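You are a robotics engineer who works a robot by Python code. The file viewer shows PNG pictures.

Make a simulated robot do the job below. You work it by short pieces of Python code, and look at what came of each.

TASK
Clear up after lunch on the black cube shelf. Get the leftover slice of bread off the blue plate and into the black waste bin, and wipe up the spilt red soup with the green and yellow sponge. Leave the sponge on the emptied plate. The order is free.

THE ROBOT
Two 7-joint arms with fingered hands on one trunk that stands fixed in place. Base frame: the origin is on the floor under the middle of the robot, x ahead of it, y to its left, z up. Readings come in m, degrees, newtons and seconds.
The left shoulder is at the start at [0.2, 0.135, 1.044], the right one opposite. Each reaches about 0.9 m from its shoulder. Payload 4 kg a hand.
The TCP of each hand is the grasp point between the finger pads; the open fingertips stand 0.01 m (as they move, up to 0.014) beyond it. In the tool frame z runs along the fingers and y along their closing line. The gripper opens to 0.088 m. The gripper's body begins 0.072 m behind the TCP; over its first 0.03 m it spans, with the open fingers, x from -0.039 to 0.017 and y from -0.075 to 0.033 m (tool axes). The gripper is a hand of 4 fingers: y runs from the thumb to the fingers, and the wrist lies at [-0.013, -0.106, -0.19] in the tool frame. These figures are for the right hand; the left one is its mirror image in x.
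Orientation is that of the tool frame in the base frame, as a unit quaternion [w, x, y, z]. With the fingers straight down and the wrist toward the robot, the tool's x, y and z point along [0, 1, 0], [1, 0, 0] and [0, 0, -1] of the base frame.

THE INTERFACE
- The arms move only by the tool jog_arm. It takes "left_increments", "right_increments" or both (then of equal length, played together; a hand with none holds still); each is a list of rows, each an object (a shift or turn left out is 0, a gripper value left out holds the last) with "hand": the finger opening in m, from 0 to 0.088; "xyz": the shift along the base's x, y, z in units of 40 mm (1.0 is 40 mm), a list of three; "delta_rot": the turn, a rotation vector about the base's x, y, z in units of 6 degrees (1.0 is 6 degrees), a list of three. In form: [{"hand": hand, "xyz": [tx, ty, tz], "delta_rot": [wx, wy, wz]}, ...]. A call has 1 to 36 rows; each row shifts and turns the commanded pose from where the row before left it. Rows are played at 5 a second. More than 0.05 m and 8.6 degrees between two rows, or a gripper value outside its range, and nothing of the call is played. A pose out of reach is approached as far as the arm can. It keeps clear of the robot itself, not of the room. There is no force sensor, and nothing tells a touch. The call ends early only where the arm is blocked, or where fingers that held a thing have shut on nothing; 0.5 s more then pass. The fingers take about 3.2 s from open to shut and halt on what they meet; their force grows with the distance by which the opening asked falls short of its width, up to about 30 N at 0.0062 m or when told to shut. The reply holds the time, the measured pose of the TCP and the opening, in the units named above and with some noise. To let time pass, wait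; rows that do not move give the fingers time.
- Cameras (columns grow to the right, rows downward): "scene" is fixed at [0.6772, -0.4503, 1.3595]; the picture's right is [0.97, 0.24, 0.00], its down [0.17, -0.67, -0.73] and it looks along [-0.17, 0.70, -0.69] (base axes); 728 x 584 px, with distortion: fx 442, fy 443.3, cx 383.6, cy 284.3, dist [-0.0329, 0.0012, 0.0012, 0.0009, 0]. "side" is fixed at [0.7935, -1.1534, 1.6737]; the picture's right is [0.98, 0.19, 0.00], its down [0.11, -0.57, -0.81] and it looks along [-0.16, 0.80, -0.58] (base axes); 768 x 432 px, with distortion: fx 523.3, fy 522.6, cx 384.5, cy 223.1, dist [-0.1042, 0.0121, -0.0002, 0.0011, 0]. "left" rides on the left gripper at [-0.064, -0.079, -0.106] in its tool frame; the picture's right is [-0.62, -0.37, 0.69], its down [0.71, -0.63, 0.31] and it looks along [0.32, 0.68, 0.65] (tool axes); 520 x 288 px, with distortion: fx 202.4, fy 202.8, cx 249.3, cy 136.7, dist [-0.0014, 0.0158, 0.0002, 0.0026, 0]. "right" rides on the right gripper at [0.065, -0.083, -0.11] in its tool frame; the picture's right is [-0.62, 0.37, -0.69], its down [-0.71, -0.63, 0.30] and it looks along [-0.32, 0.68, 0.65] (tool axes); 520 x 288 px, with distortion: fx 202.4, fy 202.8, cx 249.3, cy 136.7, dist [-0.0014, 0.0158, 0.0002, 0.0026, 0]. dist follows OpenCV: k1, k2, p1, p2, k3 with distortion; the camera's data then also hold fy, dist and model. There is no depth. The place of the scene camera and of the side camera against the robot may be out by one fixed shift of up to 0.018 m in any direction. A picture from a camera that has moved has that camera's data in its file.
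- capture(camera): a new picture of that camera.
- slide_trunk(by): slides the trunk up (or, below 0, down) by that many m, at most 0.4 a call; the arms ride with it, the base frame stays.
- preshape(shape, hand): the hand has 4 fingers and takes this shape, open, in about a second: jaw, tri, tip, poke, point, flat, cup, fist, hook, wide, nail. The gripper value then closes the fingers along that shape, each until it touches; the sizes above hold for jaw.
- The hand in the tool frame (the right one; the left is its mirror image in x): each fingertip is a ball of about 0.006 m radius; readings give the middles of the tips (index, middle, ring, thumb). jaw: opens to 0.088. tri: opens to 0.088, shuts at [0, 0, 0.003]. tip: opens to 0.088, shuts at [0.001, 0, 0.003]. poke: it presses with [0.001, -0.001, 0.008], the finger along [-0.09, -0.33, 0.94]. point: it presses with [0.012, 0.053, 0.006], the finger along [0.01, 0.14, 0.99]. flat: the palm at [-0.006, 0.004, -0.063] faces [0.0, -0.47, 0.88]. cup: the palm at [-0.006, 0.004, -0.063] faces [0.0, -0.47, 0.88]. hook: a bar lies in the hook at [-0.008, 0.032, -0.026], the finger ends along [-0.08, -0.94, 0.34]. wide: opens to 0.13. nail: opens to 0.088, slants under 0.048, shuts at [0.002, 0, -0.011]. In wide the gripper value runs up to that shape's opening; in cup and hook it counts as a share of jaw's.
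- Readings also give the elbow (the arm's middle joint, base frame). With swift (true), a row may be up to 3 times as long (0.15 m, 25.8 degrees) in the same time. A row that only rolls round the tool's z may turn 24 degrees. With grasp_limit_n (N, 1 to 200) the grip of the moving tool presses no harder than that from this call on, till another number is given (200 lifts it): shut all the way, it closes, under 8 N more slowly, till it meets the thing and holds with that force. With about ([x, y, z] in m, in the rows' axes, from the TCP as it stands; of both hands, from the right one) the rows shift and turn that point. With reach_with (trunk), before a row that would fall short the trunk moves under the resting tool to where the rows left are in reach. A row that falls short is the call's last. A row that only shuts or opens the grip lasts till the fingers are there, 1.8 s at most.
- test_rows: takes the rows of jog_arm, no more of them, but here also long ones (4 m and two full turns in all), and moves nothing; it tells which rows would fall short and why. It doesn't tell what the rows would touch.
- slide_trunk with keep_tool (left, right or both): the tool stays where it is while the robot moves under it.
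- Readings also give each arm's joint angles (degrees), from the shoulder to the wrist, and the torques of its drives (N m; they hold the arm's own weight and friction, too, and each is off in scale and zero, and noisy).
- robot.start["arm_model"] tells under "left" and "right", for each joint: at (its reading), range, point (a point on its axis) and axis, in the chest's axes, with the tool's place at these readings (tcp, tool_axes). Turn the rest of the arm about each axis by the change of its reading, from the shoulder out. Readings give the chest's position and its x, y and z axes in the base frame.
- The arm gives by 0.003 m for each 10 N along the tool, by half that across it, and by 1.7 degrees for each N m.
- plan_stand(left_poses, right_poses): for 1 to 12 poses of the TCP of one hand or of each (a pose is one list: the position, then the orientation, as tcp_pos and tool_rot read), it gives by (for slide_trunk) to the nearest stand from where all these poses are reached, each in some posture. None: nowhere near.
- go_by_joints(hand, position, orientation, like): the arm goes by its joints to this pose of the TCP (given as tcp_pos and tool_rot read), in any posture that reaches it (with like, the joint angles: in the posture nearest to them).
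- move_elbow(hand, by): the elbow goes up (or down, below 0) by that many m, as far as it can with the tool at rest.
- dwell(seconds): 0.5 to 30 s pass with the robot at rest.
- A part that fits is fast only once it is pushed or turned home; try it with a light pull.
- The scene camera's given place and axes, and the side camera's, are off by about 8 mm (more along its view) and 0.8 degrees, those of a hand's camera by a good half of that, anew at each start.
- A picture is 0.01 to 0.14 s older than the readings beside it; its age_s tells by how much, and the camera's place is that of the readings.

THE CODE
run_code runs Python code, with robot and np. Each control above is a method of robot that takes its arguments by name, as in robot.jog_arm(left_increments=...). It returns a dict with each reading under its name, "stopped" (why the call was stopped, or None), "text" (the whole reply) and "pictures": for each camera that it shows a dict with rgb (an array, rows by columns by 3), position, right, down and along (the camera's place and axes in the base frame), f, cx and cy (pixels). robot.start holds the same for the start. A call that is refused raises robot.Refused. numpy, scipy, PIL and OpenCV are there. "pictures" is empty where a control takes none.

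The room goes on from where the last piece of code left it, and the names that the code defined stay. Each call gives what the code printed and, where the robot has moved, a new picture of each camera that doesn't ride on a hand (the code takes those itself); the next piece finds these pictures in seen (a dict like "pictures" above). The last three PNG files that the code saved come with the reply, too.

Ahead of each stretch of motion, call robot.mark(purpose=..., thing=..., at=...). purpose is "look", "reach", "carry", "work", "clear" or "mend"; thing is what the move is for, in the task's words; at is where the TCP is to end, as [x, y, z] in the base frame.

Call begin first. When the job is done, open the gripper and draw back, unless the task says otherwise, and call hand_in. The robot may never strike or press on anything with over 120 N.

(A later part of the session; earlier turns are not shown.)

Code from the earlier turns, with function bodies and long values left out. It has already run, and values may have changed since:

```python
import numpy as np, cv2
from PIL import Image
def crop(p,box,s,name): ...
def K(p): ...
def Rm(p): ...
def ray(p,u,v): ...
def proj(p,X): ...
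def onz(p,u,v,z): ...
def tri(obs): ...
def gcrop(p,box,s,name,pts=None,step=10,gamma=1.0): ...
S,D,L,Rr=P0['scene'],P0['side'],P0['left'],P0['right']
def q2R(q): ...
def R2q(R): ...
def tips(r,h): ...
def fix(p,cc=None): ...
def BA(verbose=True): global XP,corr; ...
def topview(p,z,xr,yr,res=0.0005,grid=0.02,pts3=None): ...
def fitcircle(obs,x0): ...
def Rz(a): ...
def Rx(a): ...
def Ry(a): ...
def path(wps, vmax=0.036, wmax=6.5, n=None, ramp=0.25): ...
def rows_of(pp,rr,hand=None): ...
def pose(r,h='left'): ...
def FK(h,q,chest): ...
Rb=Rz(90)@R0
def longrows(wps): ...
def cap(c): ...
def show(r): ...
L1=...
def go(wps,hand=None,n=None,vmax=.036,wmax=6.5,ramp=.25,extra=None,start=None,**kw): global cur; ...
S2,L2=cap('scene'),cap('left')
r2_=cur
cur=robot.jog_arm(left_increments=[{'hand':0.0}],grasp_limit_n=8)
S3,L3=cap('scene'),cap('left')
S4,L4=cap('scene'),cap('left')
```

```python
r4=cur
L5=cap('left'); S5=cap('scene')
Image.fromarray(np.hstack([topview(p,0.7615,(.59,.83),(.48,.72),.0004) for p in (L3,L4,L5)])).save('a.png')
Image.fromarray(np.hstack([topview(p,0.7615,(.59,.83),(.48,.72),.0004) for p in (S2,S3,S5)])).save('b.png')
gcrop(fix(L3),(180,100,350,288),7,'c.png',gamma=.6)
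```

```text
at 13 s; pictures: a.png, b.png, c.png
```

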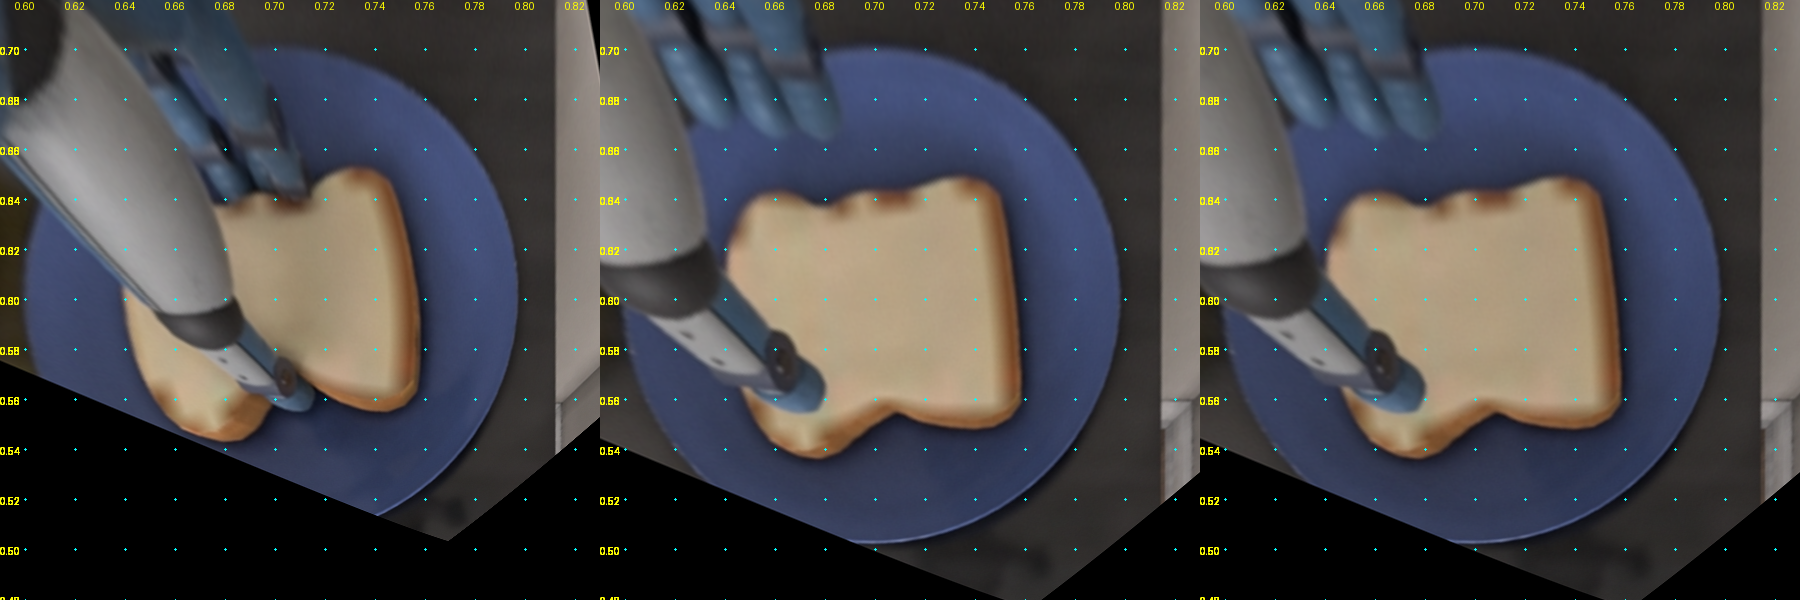

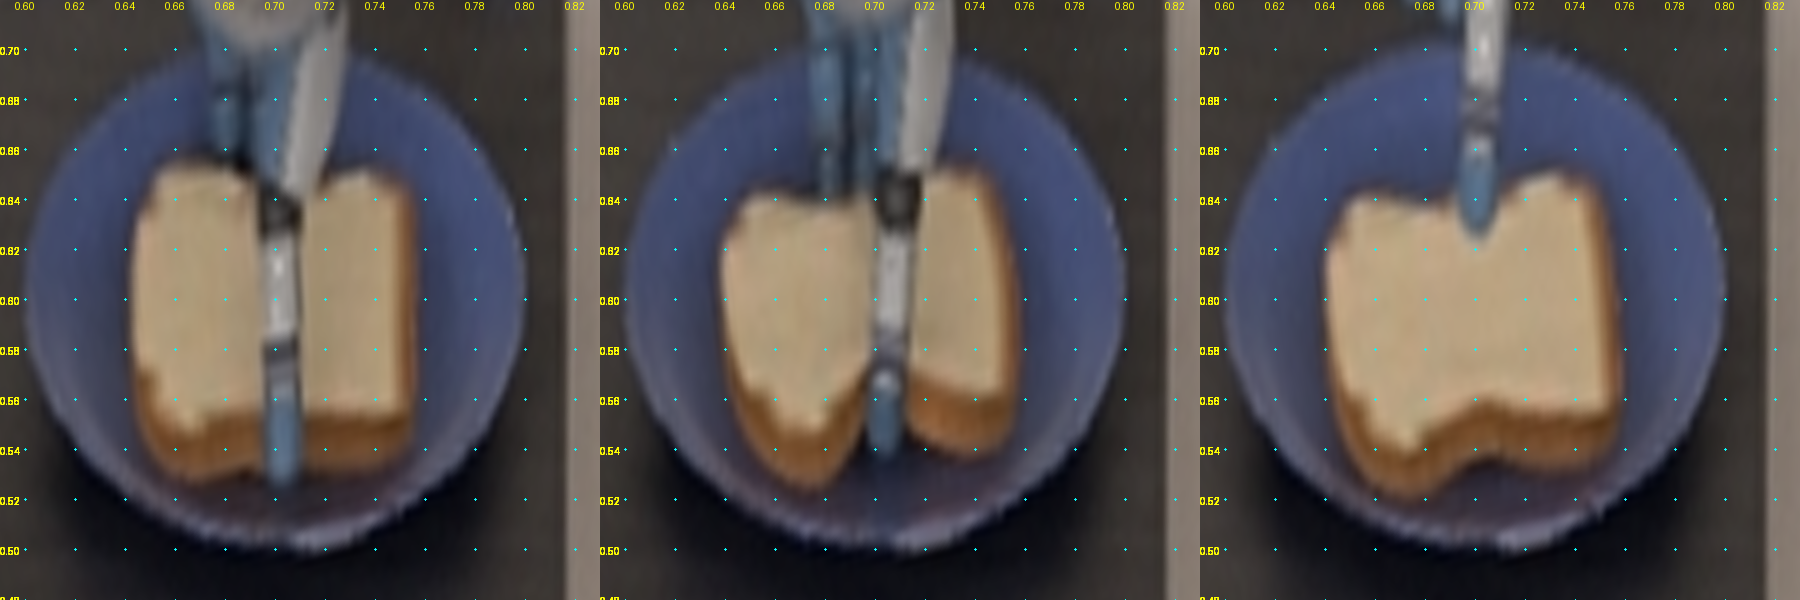

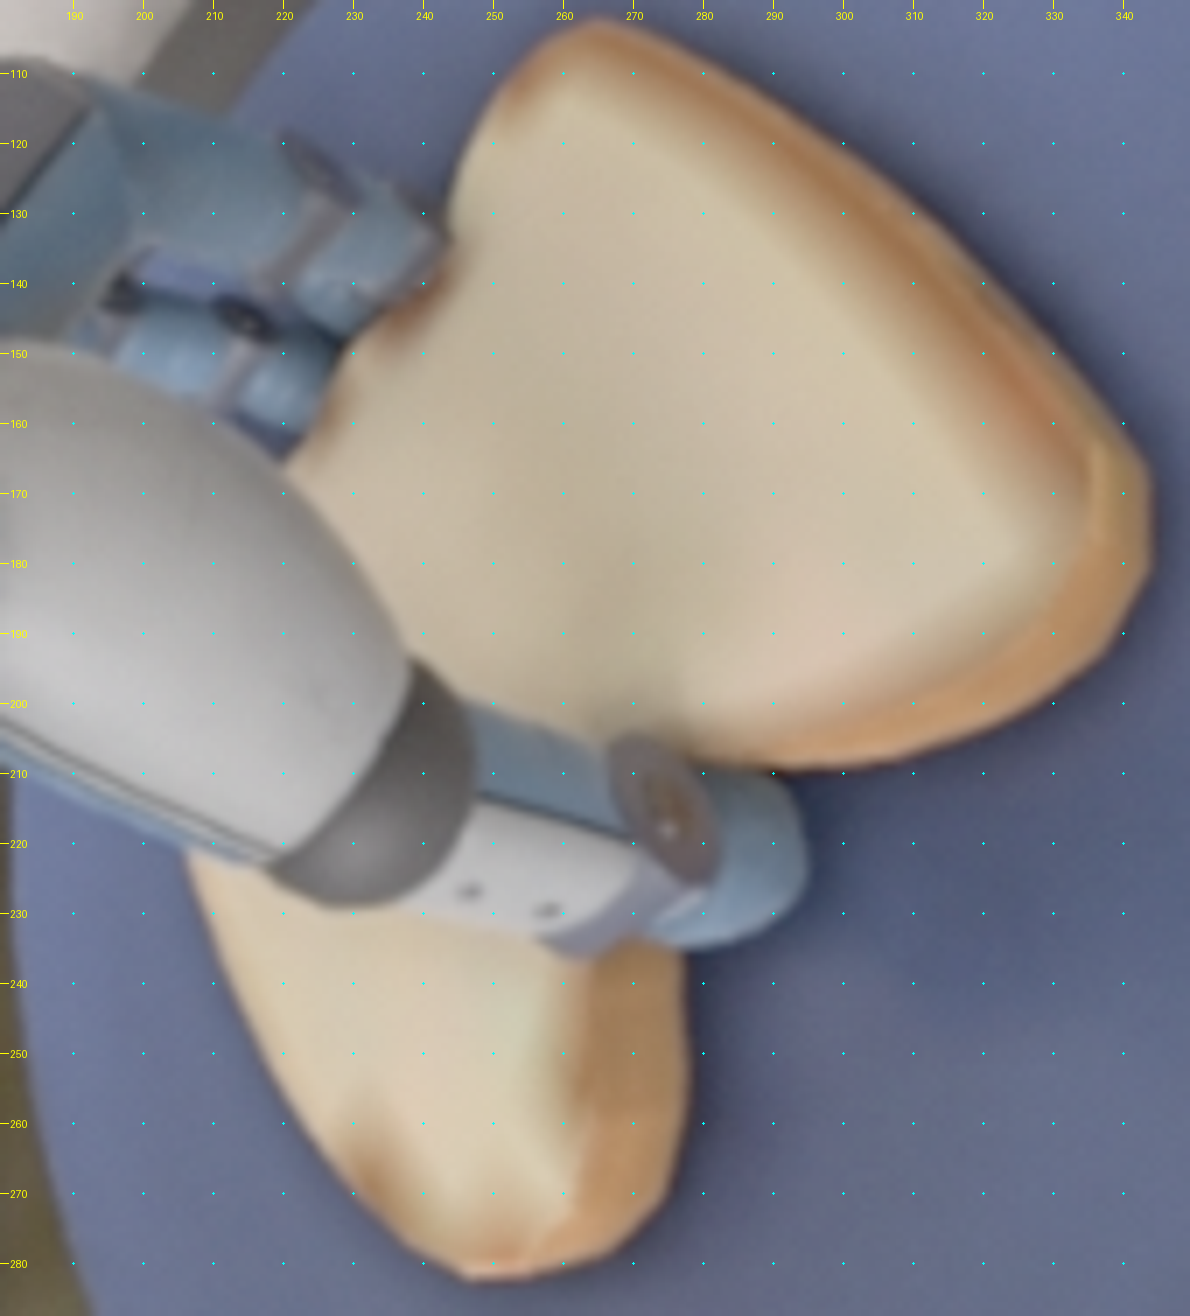

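```python
Rb2=Rz(5)@Rx(1.3)@Rb
robot.mark(purpose='mend',thing='slice of bread',at=[.702,.5995,.758])
go([([.7015,.598,.79],Rb2),([.702,.5995,.758],Rb2)],hand={0:0.110},n=10,start=(np.array([.699,.585,.8153]),pose(cur)[1]),ramp=.35)
r6=cur; S6,L6=cap('scene'),cap('left'); print(tips(cur,'left'))
gcrop(fix(L6),(100,0,520,288),3,'a.png',tips(cur,'left'),step=20)
Image.fromarray(np.hstack([topview(p,0.7615,(.59,.83),(.48,.72),.0004,pts3=tips(cur,'left')) for p in (L5,L6,S6)])).save('c.png')
```

```text
t 15.7
stopped None
left_tcp_pos [0.7011, 0.5996, 0.7578]
left_tool_rot [-0.001, -0.045, 0.999, 0.009]
left_width 0.1095
left_fingertips [[-0.0046, 0.0617, -0.004], [0.0079, 0.0613, -0.0031], [0.0227, 0.0618, -0.0076], [0.0002, -0.061, -0.0052]]
left_joint angles [7.3, 90.0, -71.4, 62.9, 56.7, 41.2, 40.2]
left_joint torques [-0.03, -22.67, -5.75, -1.09, -0.1, -0.48, -0.05]
left_elbow [0.5558, 0.2155, 1.0337]
chest position [0.2011, -0.001, 1.0445]
[[0.7001 0.6614 0.7629]
 [0.6877 0.6599 0.762 ]
 [0.673  0.659  0.7665]
 [0.7064 0.5387 0.7619]]
at 16 s; pictures: scene, side, a.png, c.png
```

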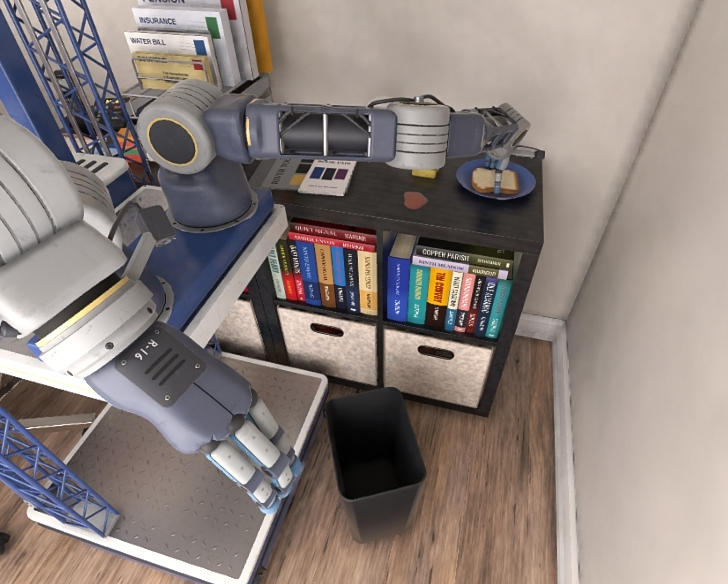

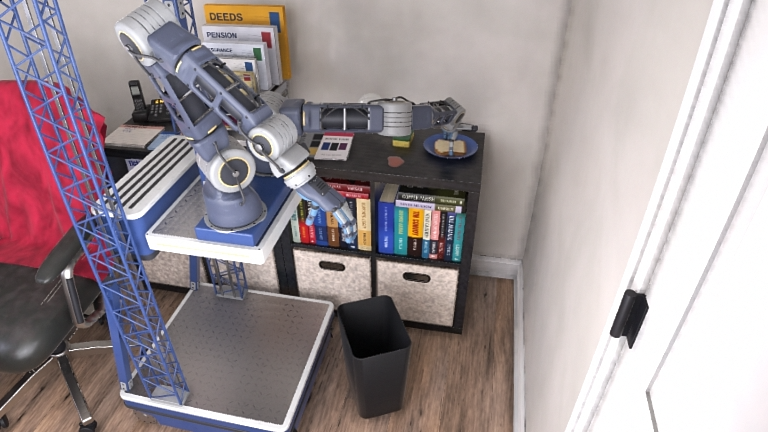

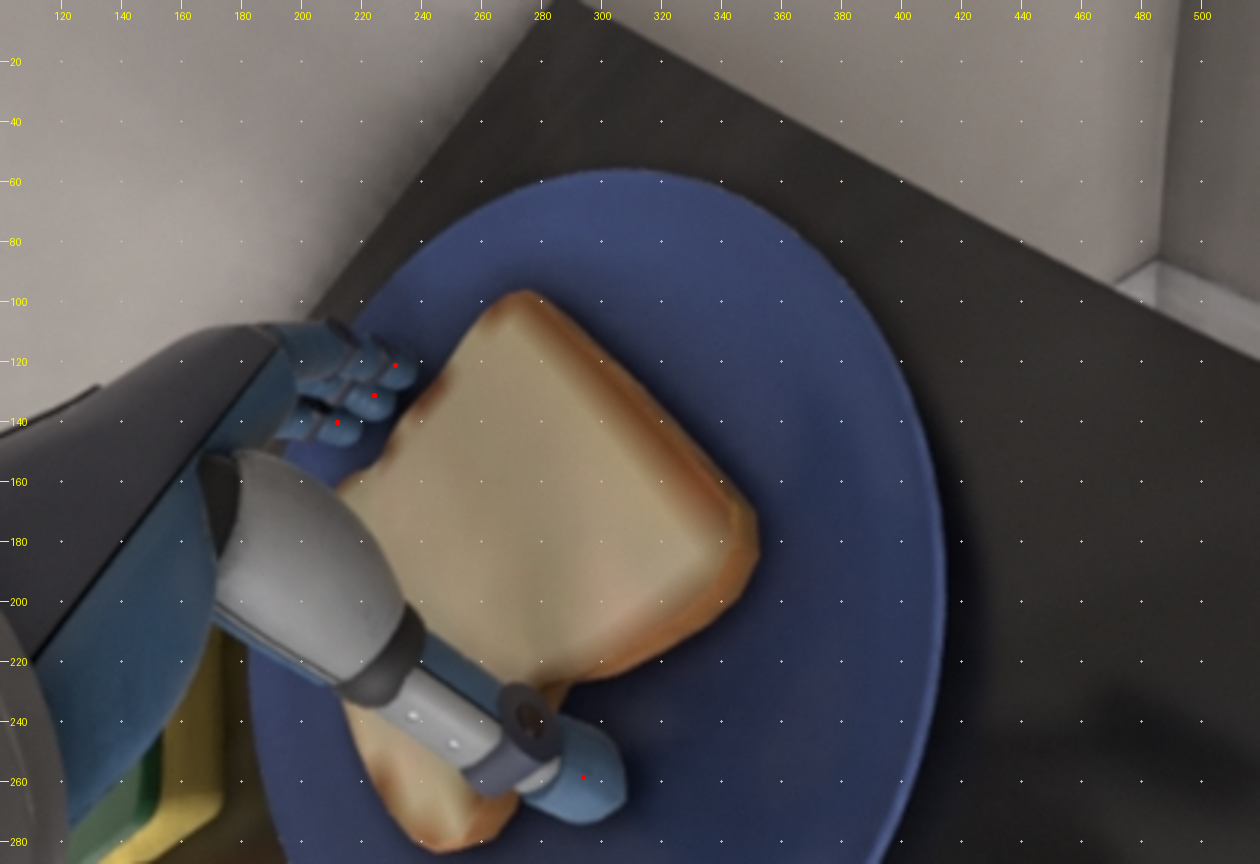

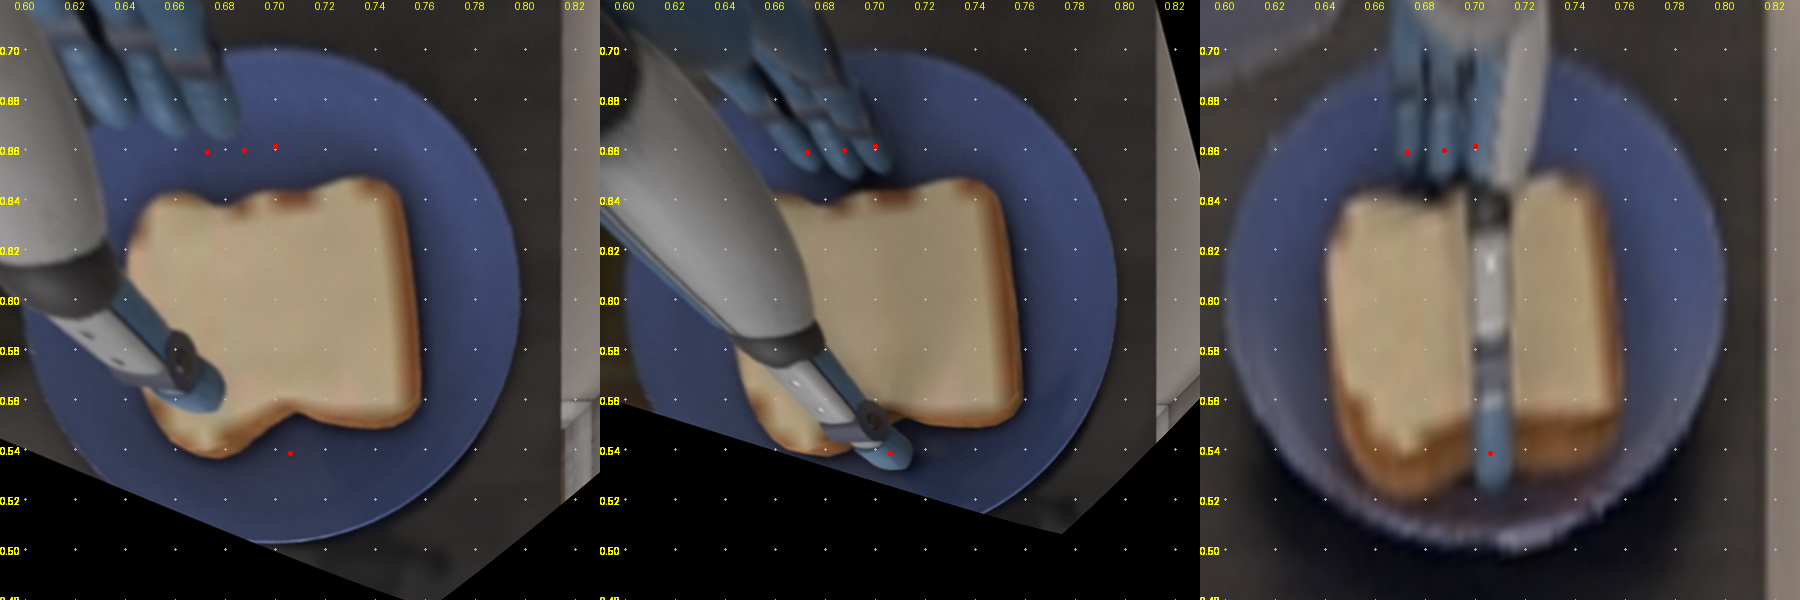

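```python
cur=robot.jog_arm(left_increments=[{'hand':0.078,'xyz':[0,-.001/.04,-.001/.04]},{'hand':0.078}],grasp_limit_n=2.5); show(cur)
r7=cur; S7,L7=cap('scene'),cap('left'); print(tips(cur,'left'))
gcrop(fix(L7),(100,0,520,288),3,'a.png',tips(cur,'left'),step=20)
Image.fromarray(np.hstack([topview(p,0.7615,(.59,.83),(.48,.72),.0004,pts3=tips(cur,'left')) for p in (L6,L7,S7)])).save('c.png')
```

```text
t 16.6
stopped None
left_tcp_pos [0.7025, 0.5968, 0.7587]
left_tool_rot [-0.001, -0.045, 0.999, 0.008]
left_width 0.0848
left_fingertips [[-0.0051, 0.0461, 0.0031], [0.009, 0.046, 0.0035], [0.0234, 0.0464, 0.0002], [0.0008, -0.0489, 0.0022]]
left_joint angles [7.1, 89.9, -71.4, 63.2, 56.7, 41.1, 40.1]
left_joint torques [-0.23, -22.04, -5.07, -1.16, -0.07, -0.19, -0.03]
left_elbow [0.5526, 0.2159, 1.0339]
chest position [0.2011, -0.001, 1.0446]
[[0.7034 0.6432 0.7563]
 [0.6894 0.6419 0.756 ]
 [0.675  0.6409 0.7593]
 [0.7061 0.5481 0.7557]]
at 17 s; pictures: scene, side, a.png, c.png
```

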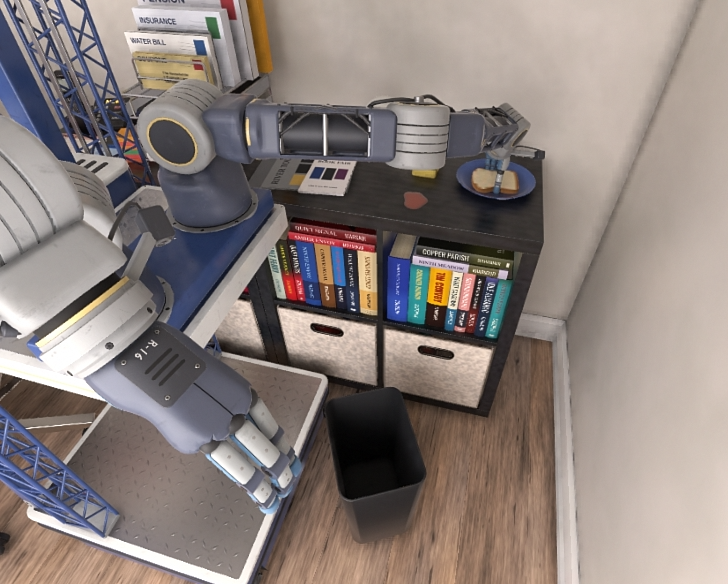

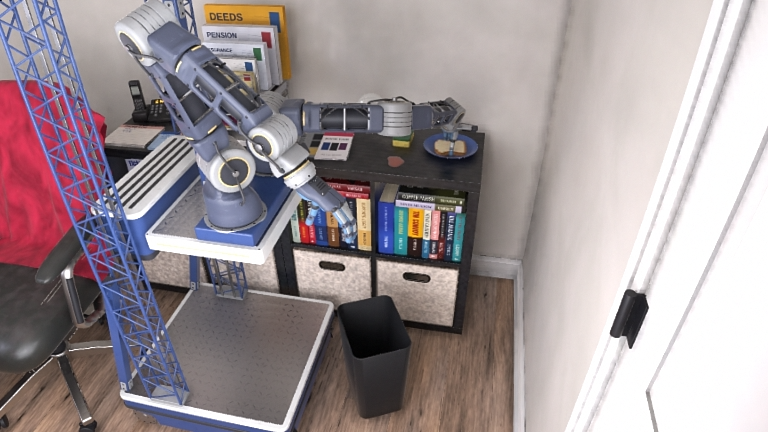

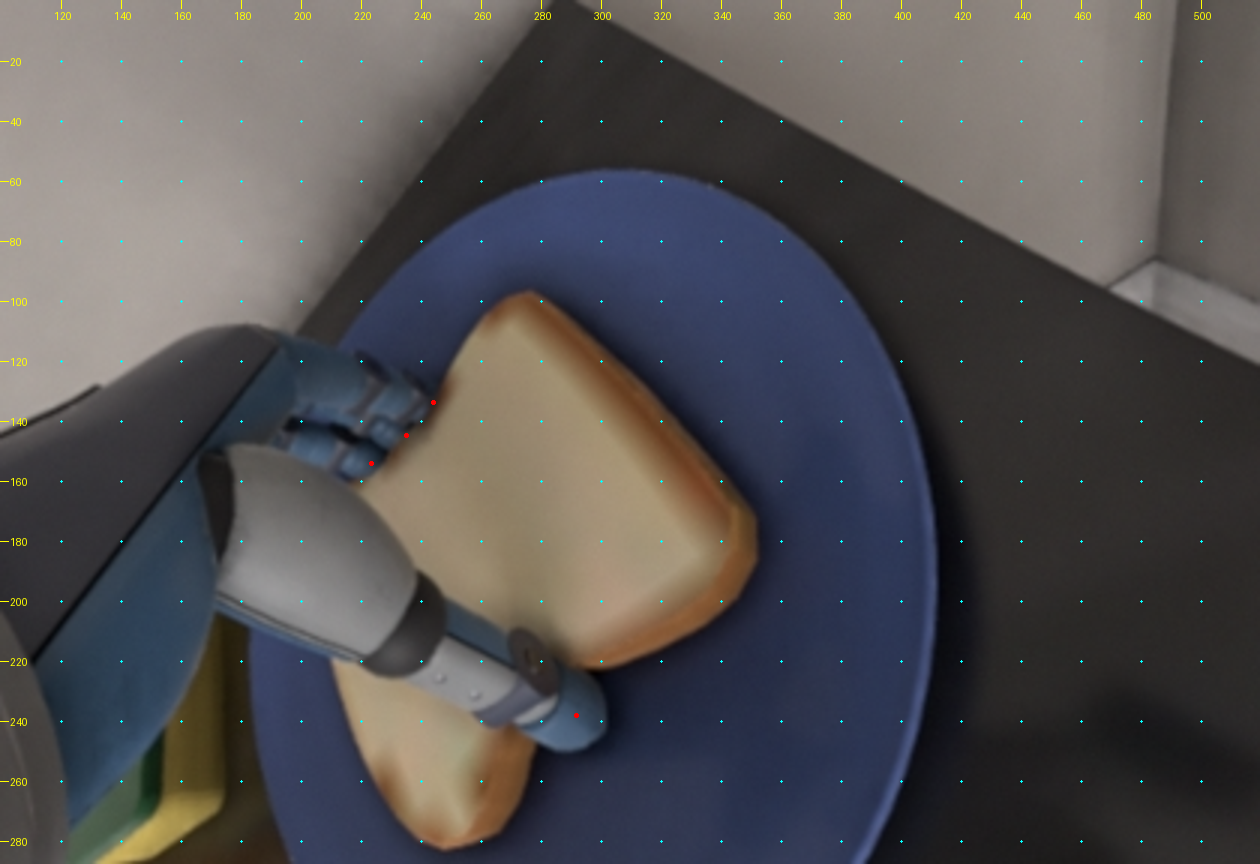

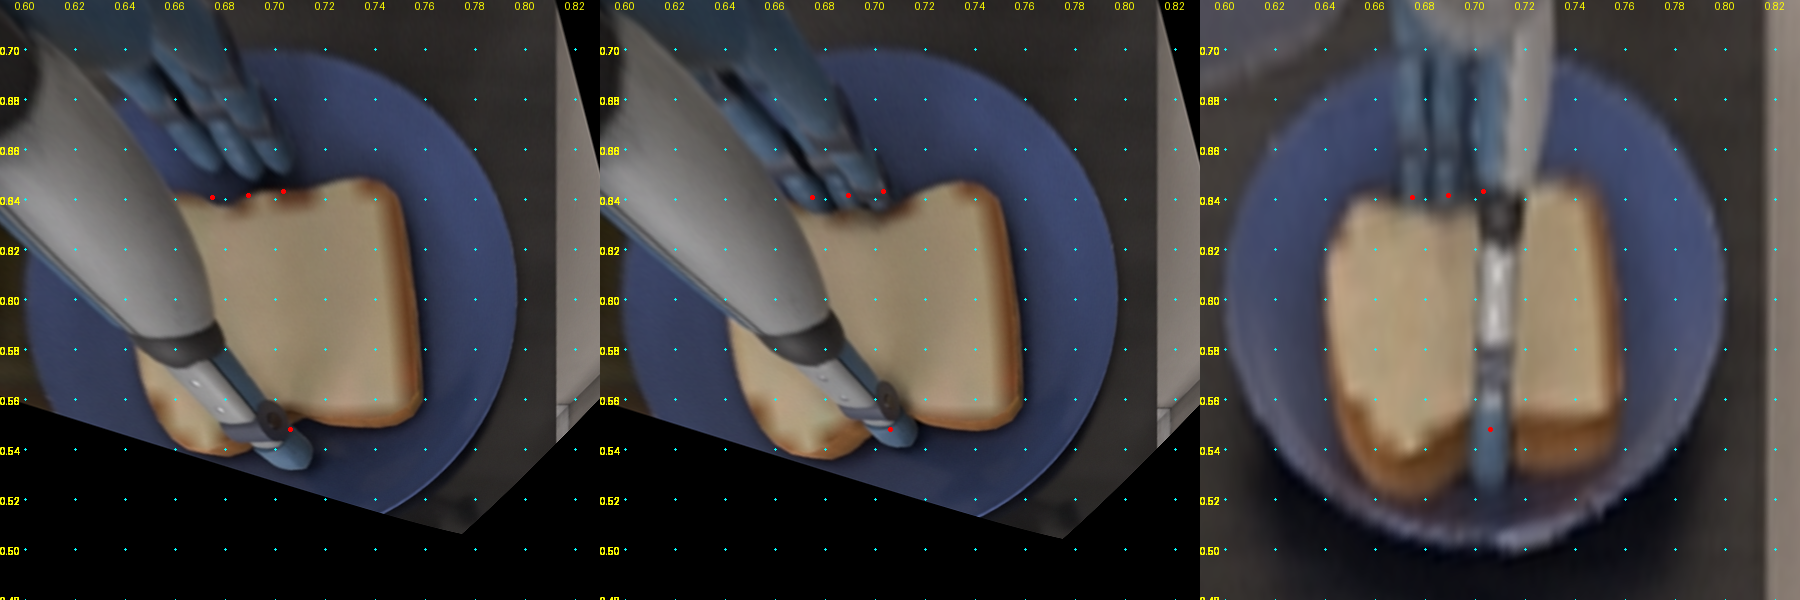

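```python
robot.mark(purpose='carry',thing='slice of bread',at=[.523,.041,.40])
cur=robot.jog_arm(left_increments=[{'xyz':[0,0,d/40]} for d in (1,2,3,4,5,5,3)]); show(cur)
r8=cur; S8,L8=cap('scene'),cap('left'); print(tips(cur,'left'))
gcrop(fix(L8),(100,0,520,288),3,'a.png',tips(cur,'left'),step=20)
gcrop(fix(S8),(440,120,560,210),10,'b.png',tips(cur,'left'))
```

```text
t 18.5
stopped None
left_tcp_pos [0.702, 0.5984, 0.7801]
left_tool_rot [-0.001, -0.044, 0.999, 0.008]
left_width 0.0806
left_fingertips [[-0.0051, 0.0461, 0.0031], [0.0085, 0.0451, 0.0049], [0.0234, 0.045, 0.0001], [0.0004, -0.0455, 0.0019]]
left_joint angles [6.7, 87.6, -71.7, 64.1, 55.8, 42.2, 39.2]
left_joint torques [0.36, -22.21, -6.1, -1.78, -0.19, -0.42, 0.06]
left_elbow [0.5524, 0.2127, 1.0484]
chest position [0.2011, -0.001, 1.0445]
[[0.703  0.6448 0.7777]
 [0.6896 0.6427 0.7759]
 [0.6747 0.6412 0.7808]
 [0.7056 0.5531 0.7775]]
at 18 s; pictures: scene, side, a.png, b.png
```

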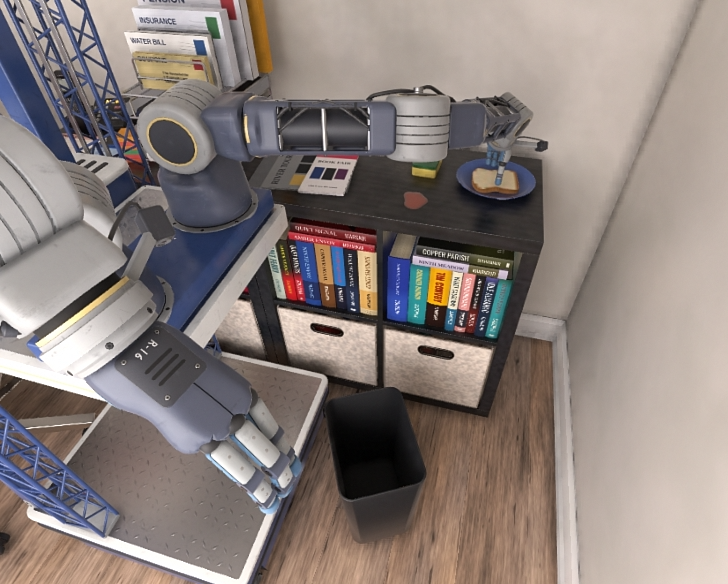

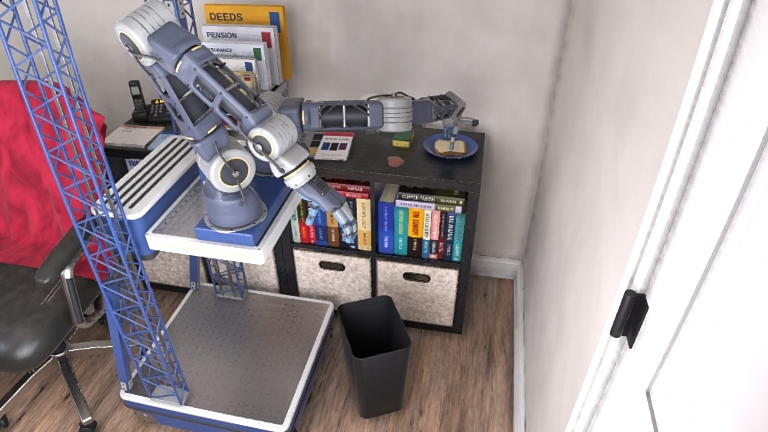

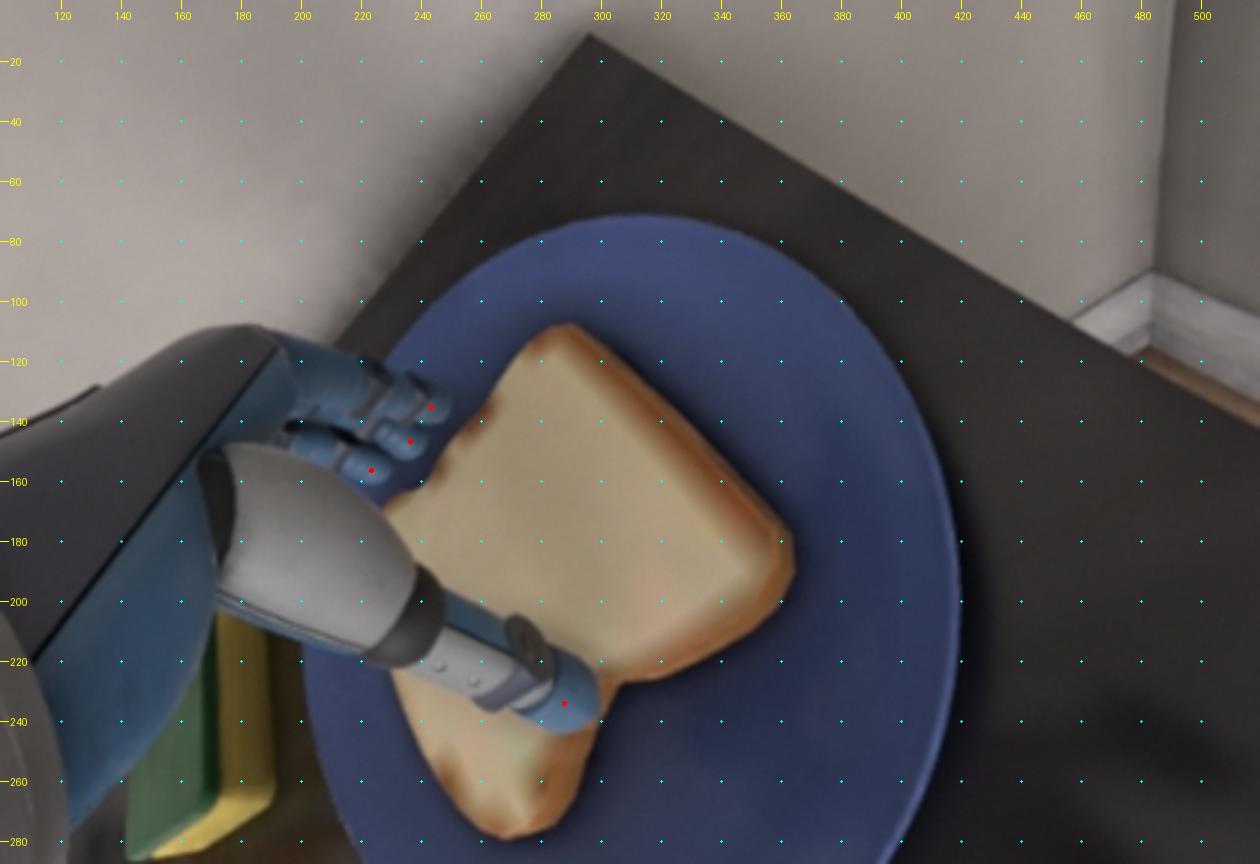

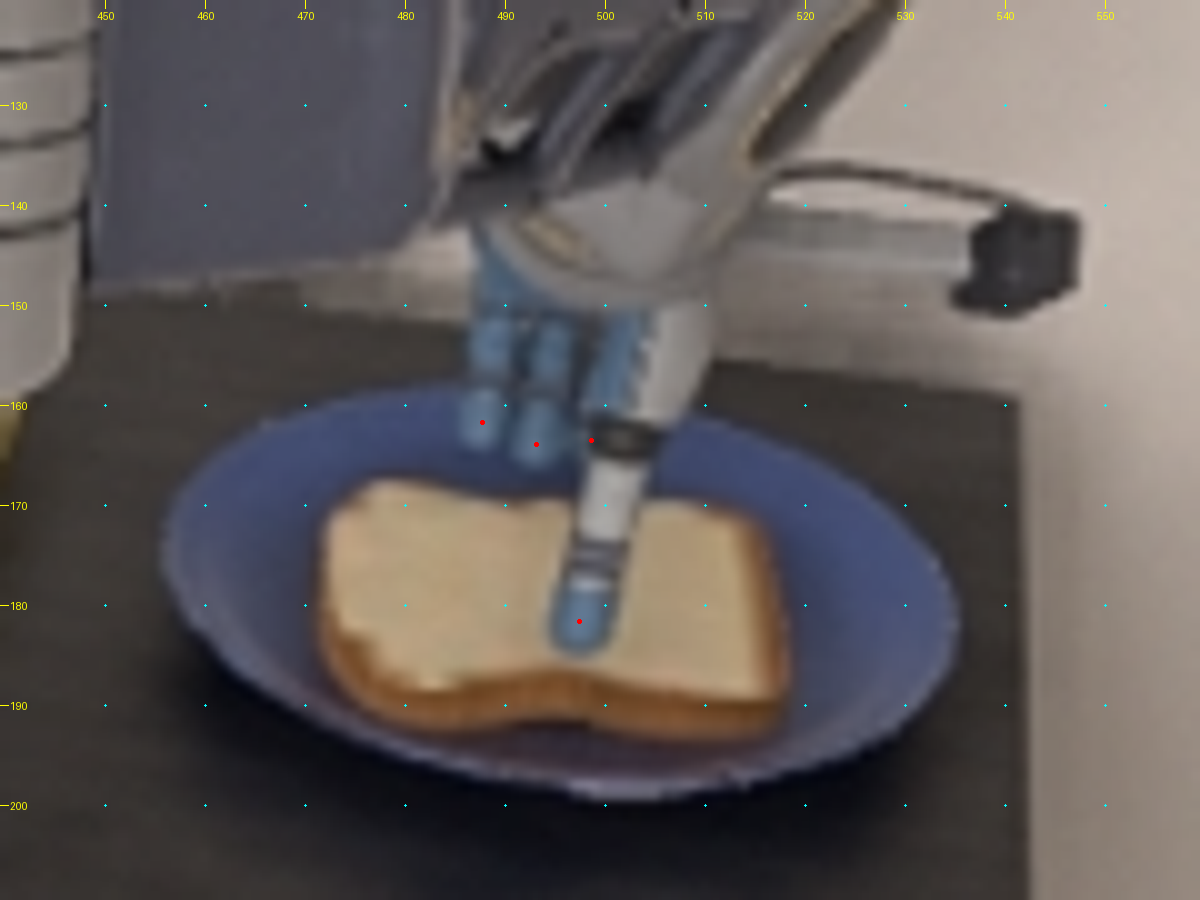

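```python
Image.fromarray(np.hstack([topview(p,0.7615,(.625,.775),(.52,.68),.00025,grid=.01) for p in (L6,L7,L8)])).save('a.png')
Image.fromarray(np.vstack([np.hstack([cv2.resize(p['rgb'][155:203,462:528],None,fx=9,fy=9,interpolation=cv2.INTER_CUBIC) for p in row]) for row in ((S,S2,S3),(S6,S7,S8))])).save('b.png')
Image.fromarray(np.hstack([cv2.resize((255*(p['rgb'][90:288,190:330]/255.)**.6).astype(np.uint8),None,fx=6,fy=6,interpolation=cv2.INTER_CUBIC) for p in (L7,L8)])).save('c.png')
def Jac(r):
    Ps,Ax,t,R=FK('left',r['left_joint angles'],np.array(r['chest position']))
    return np.array([np.r_[np.cross(a,t-p),a] for p,a in zip(Ps,Ax)])
def force(ra,tb):
    J=Jac(ra)[:,:3]; d=np.array(tb)-np.array(ra['left_joint torques']); w=1/np.array([.4,.5,.3,.25,.08,.08,.06])
    return np.linalg.lstsq(-J*w[:,None],d*w,rcond=None)[0]
print(force(r2_,[1.45,-17.56,-3.18,-1.16,-0.06,-0.09,-0.07]),force(r6,r7['left_joint torques']))
```

```text
[-0.2544 -3.3127  9.6991] [0.2902 0.9613 0.9712]
at 18 s; pictures: a.png, b.png, c.png
```

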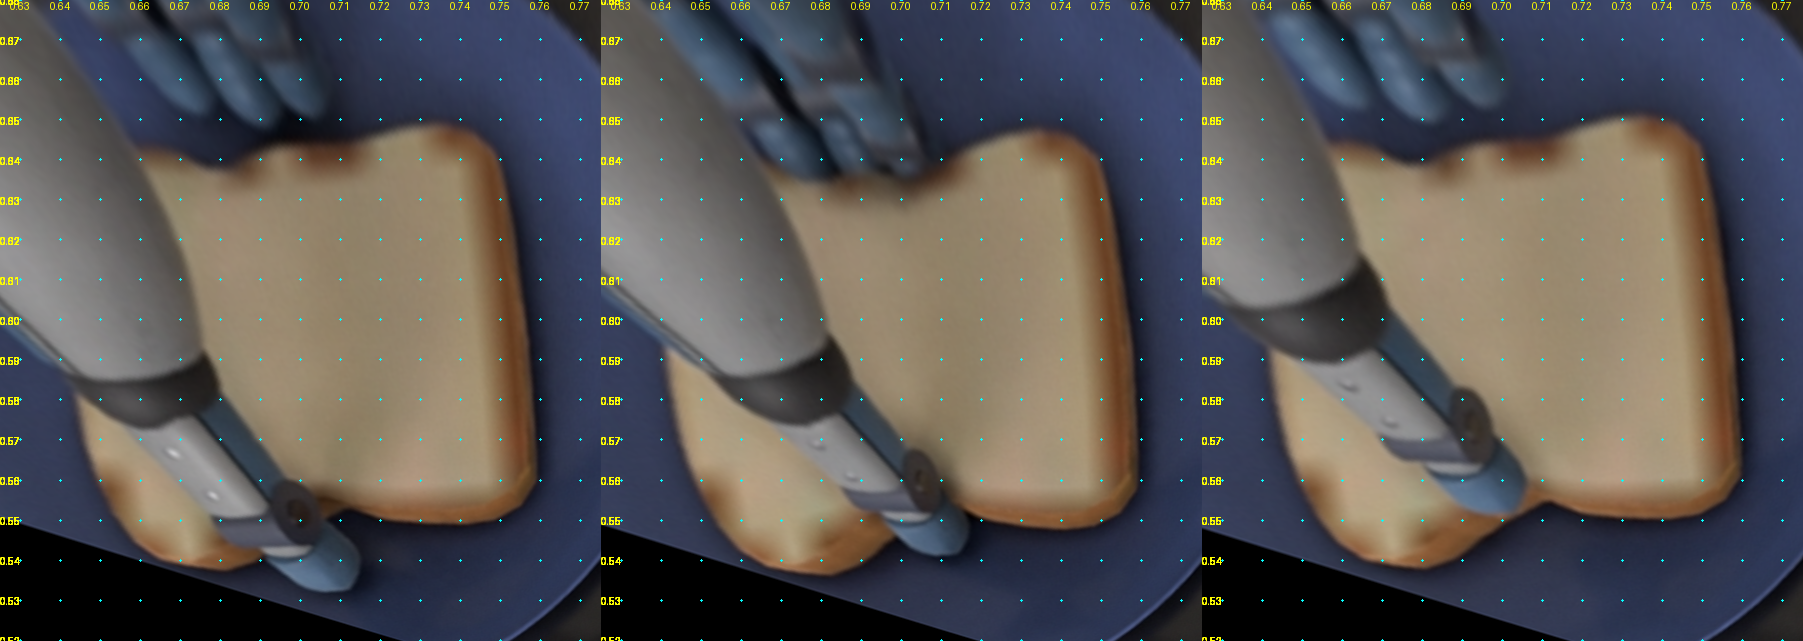

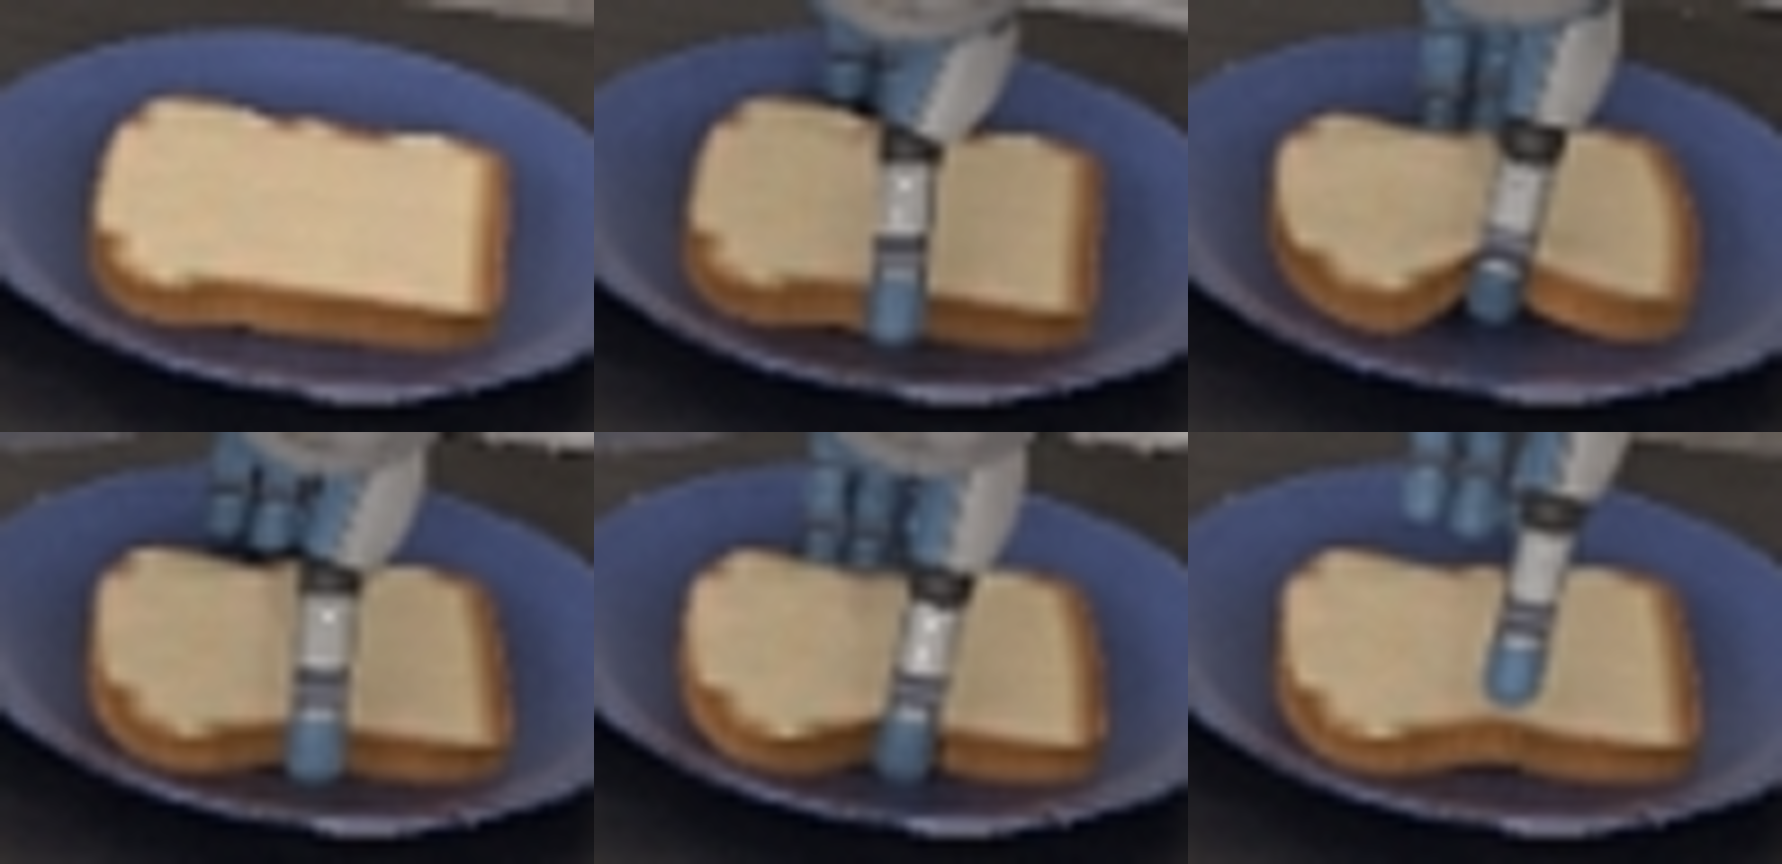

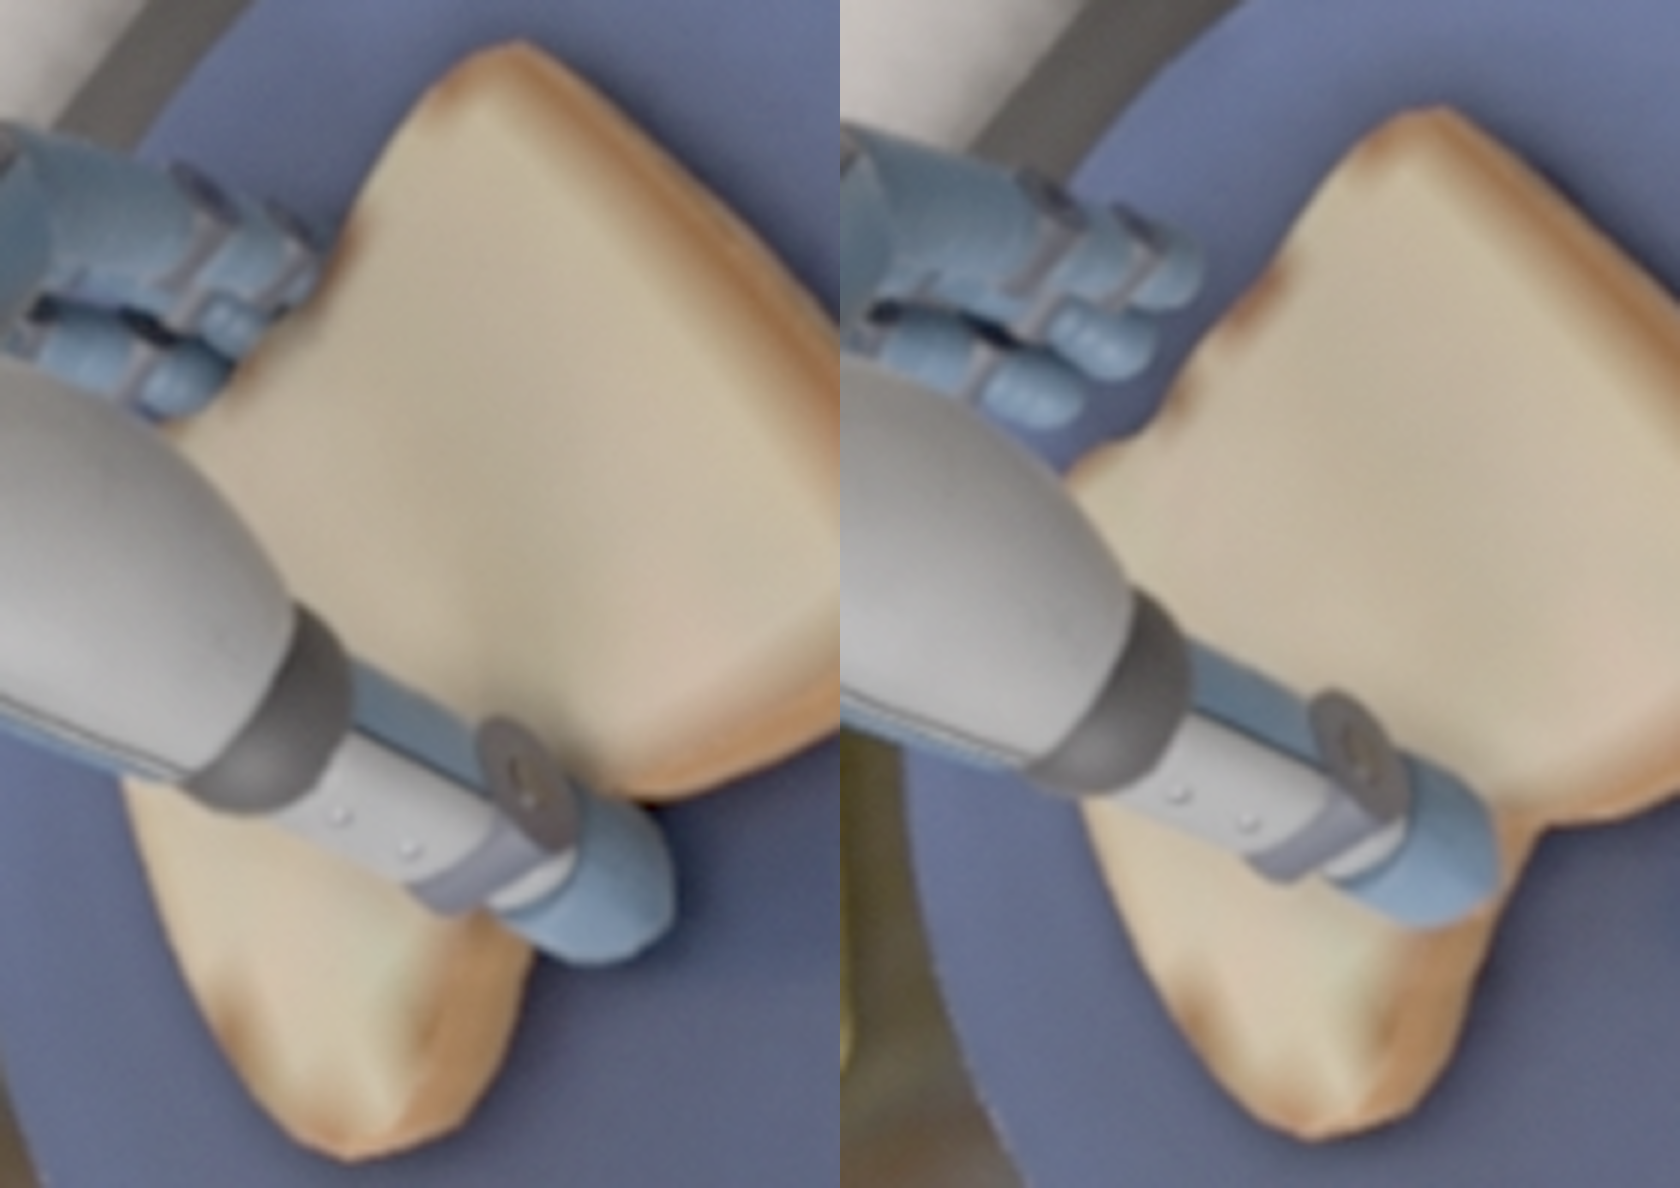

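```python
robot.mark(purpose='mend',thing='slice of bread',at=[.702,.5985,.758])
rows=[{'hand':0.102,'xyz':[0,0,-d/40]} for d in (2,4,6,6,3.7)]+[{'hand':0.045}]
cur=robot.jog_arm(left_increments=rows,grasp_limit_n=12); show(cur)
r9=cur; S9,L9=cap('scene'),cap('left'); print(tips(cur,'left')); print(force(r6,cur['left_joint torques']))
gcrop(fix(L9),(100,0,520,288),3,'a.png',tips(cur,'left'),step=20)
gcrop(fix(S9),(440,120,560,210),10,'b.png',tips(cur,'left'))
Image.fromarray(np.hstack([topview(p,0.7615,(.59,.83),(.48,.72),.0004,pts3=tips(cur,'left')) for p in (L8,L9,S9)])).save('c.png')
```

```text
t 21.5
stopped None
left_tcp_pos [0.702, 0.5986, 0.7606]
left_tool_rot [-0.001, -0.044, 0.999, 0.007]
left_width 0.0348
left_fingertips [[-0.0049, 0.0172, 0.0017], [0.0091, 0.0229, 0.002], [0.0233, 0.0222, -0.0001], [-0.0014, -0.0228, 0.0019]]
left_joint angles [7.2, 90.0, -72.1, 62.9, 57.8, 41.9, 39.5]
left_joint torques [0.17, -20.35, -5.09, -0.63, -0.08, -0.51, 0.05]
left_elbow [0.5535, 0.2151, 1.0315]
chest position [0.201, -0.0011, 1.0439]
[[0.7054 0.6162 0.7591]
 [0.6909 0.6206 0.7589]
 [0.6768 0.6187 0.761 ]
 [0.7054 0.576  0.7584]]
[-0.3664 -1.8883  3.47  ]
at 22 s; pictures: scene, side, a.png, b.png, c.png
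```

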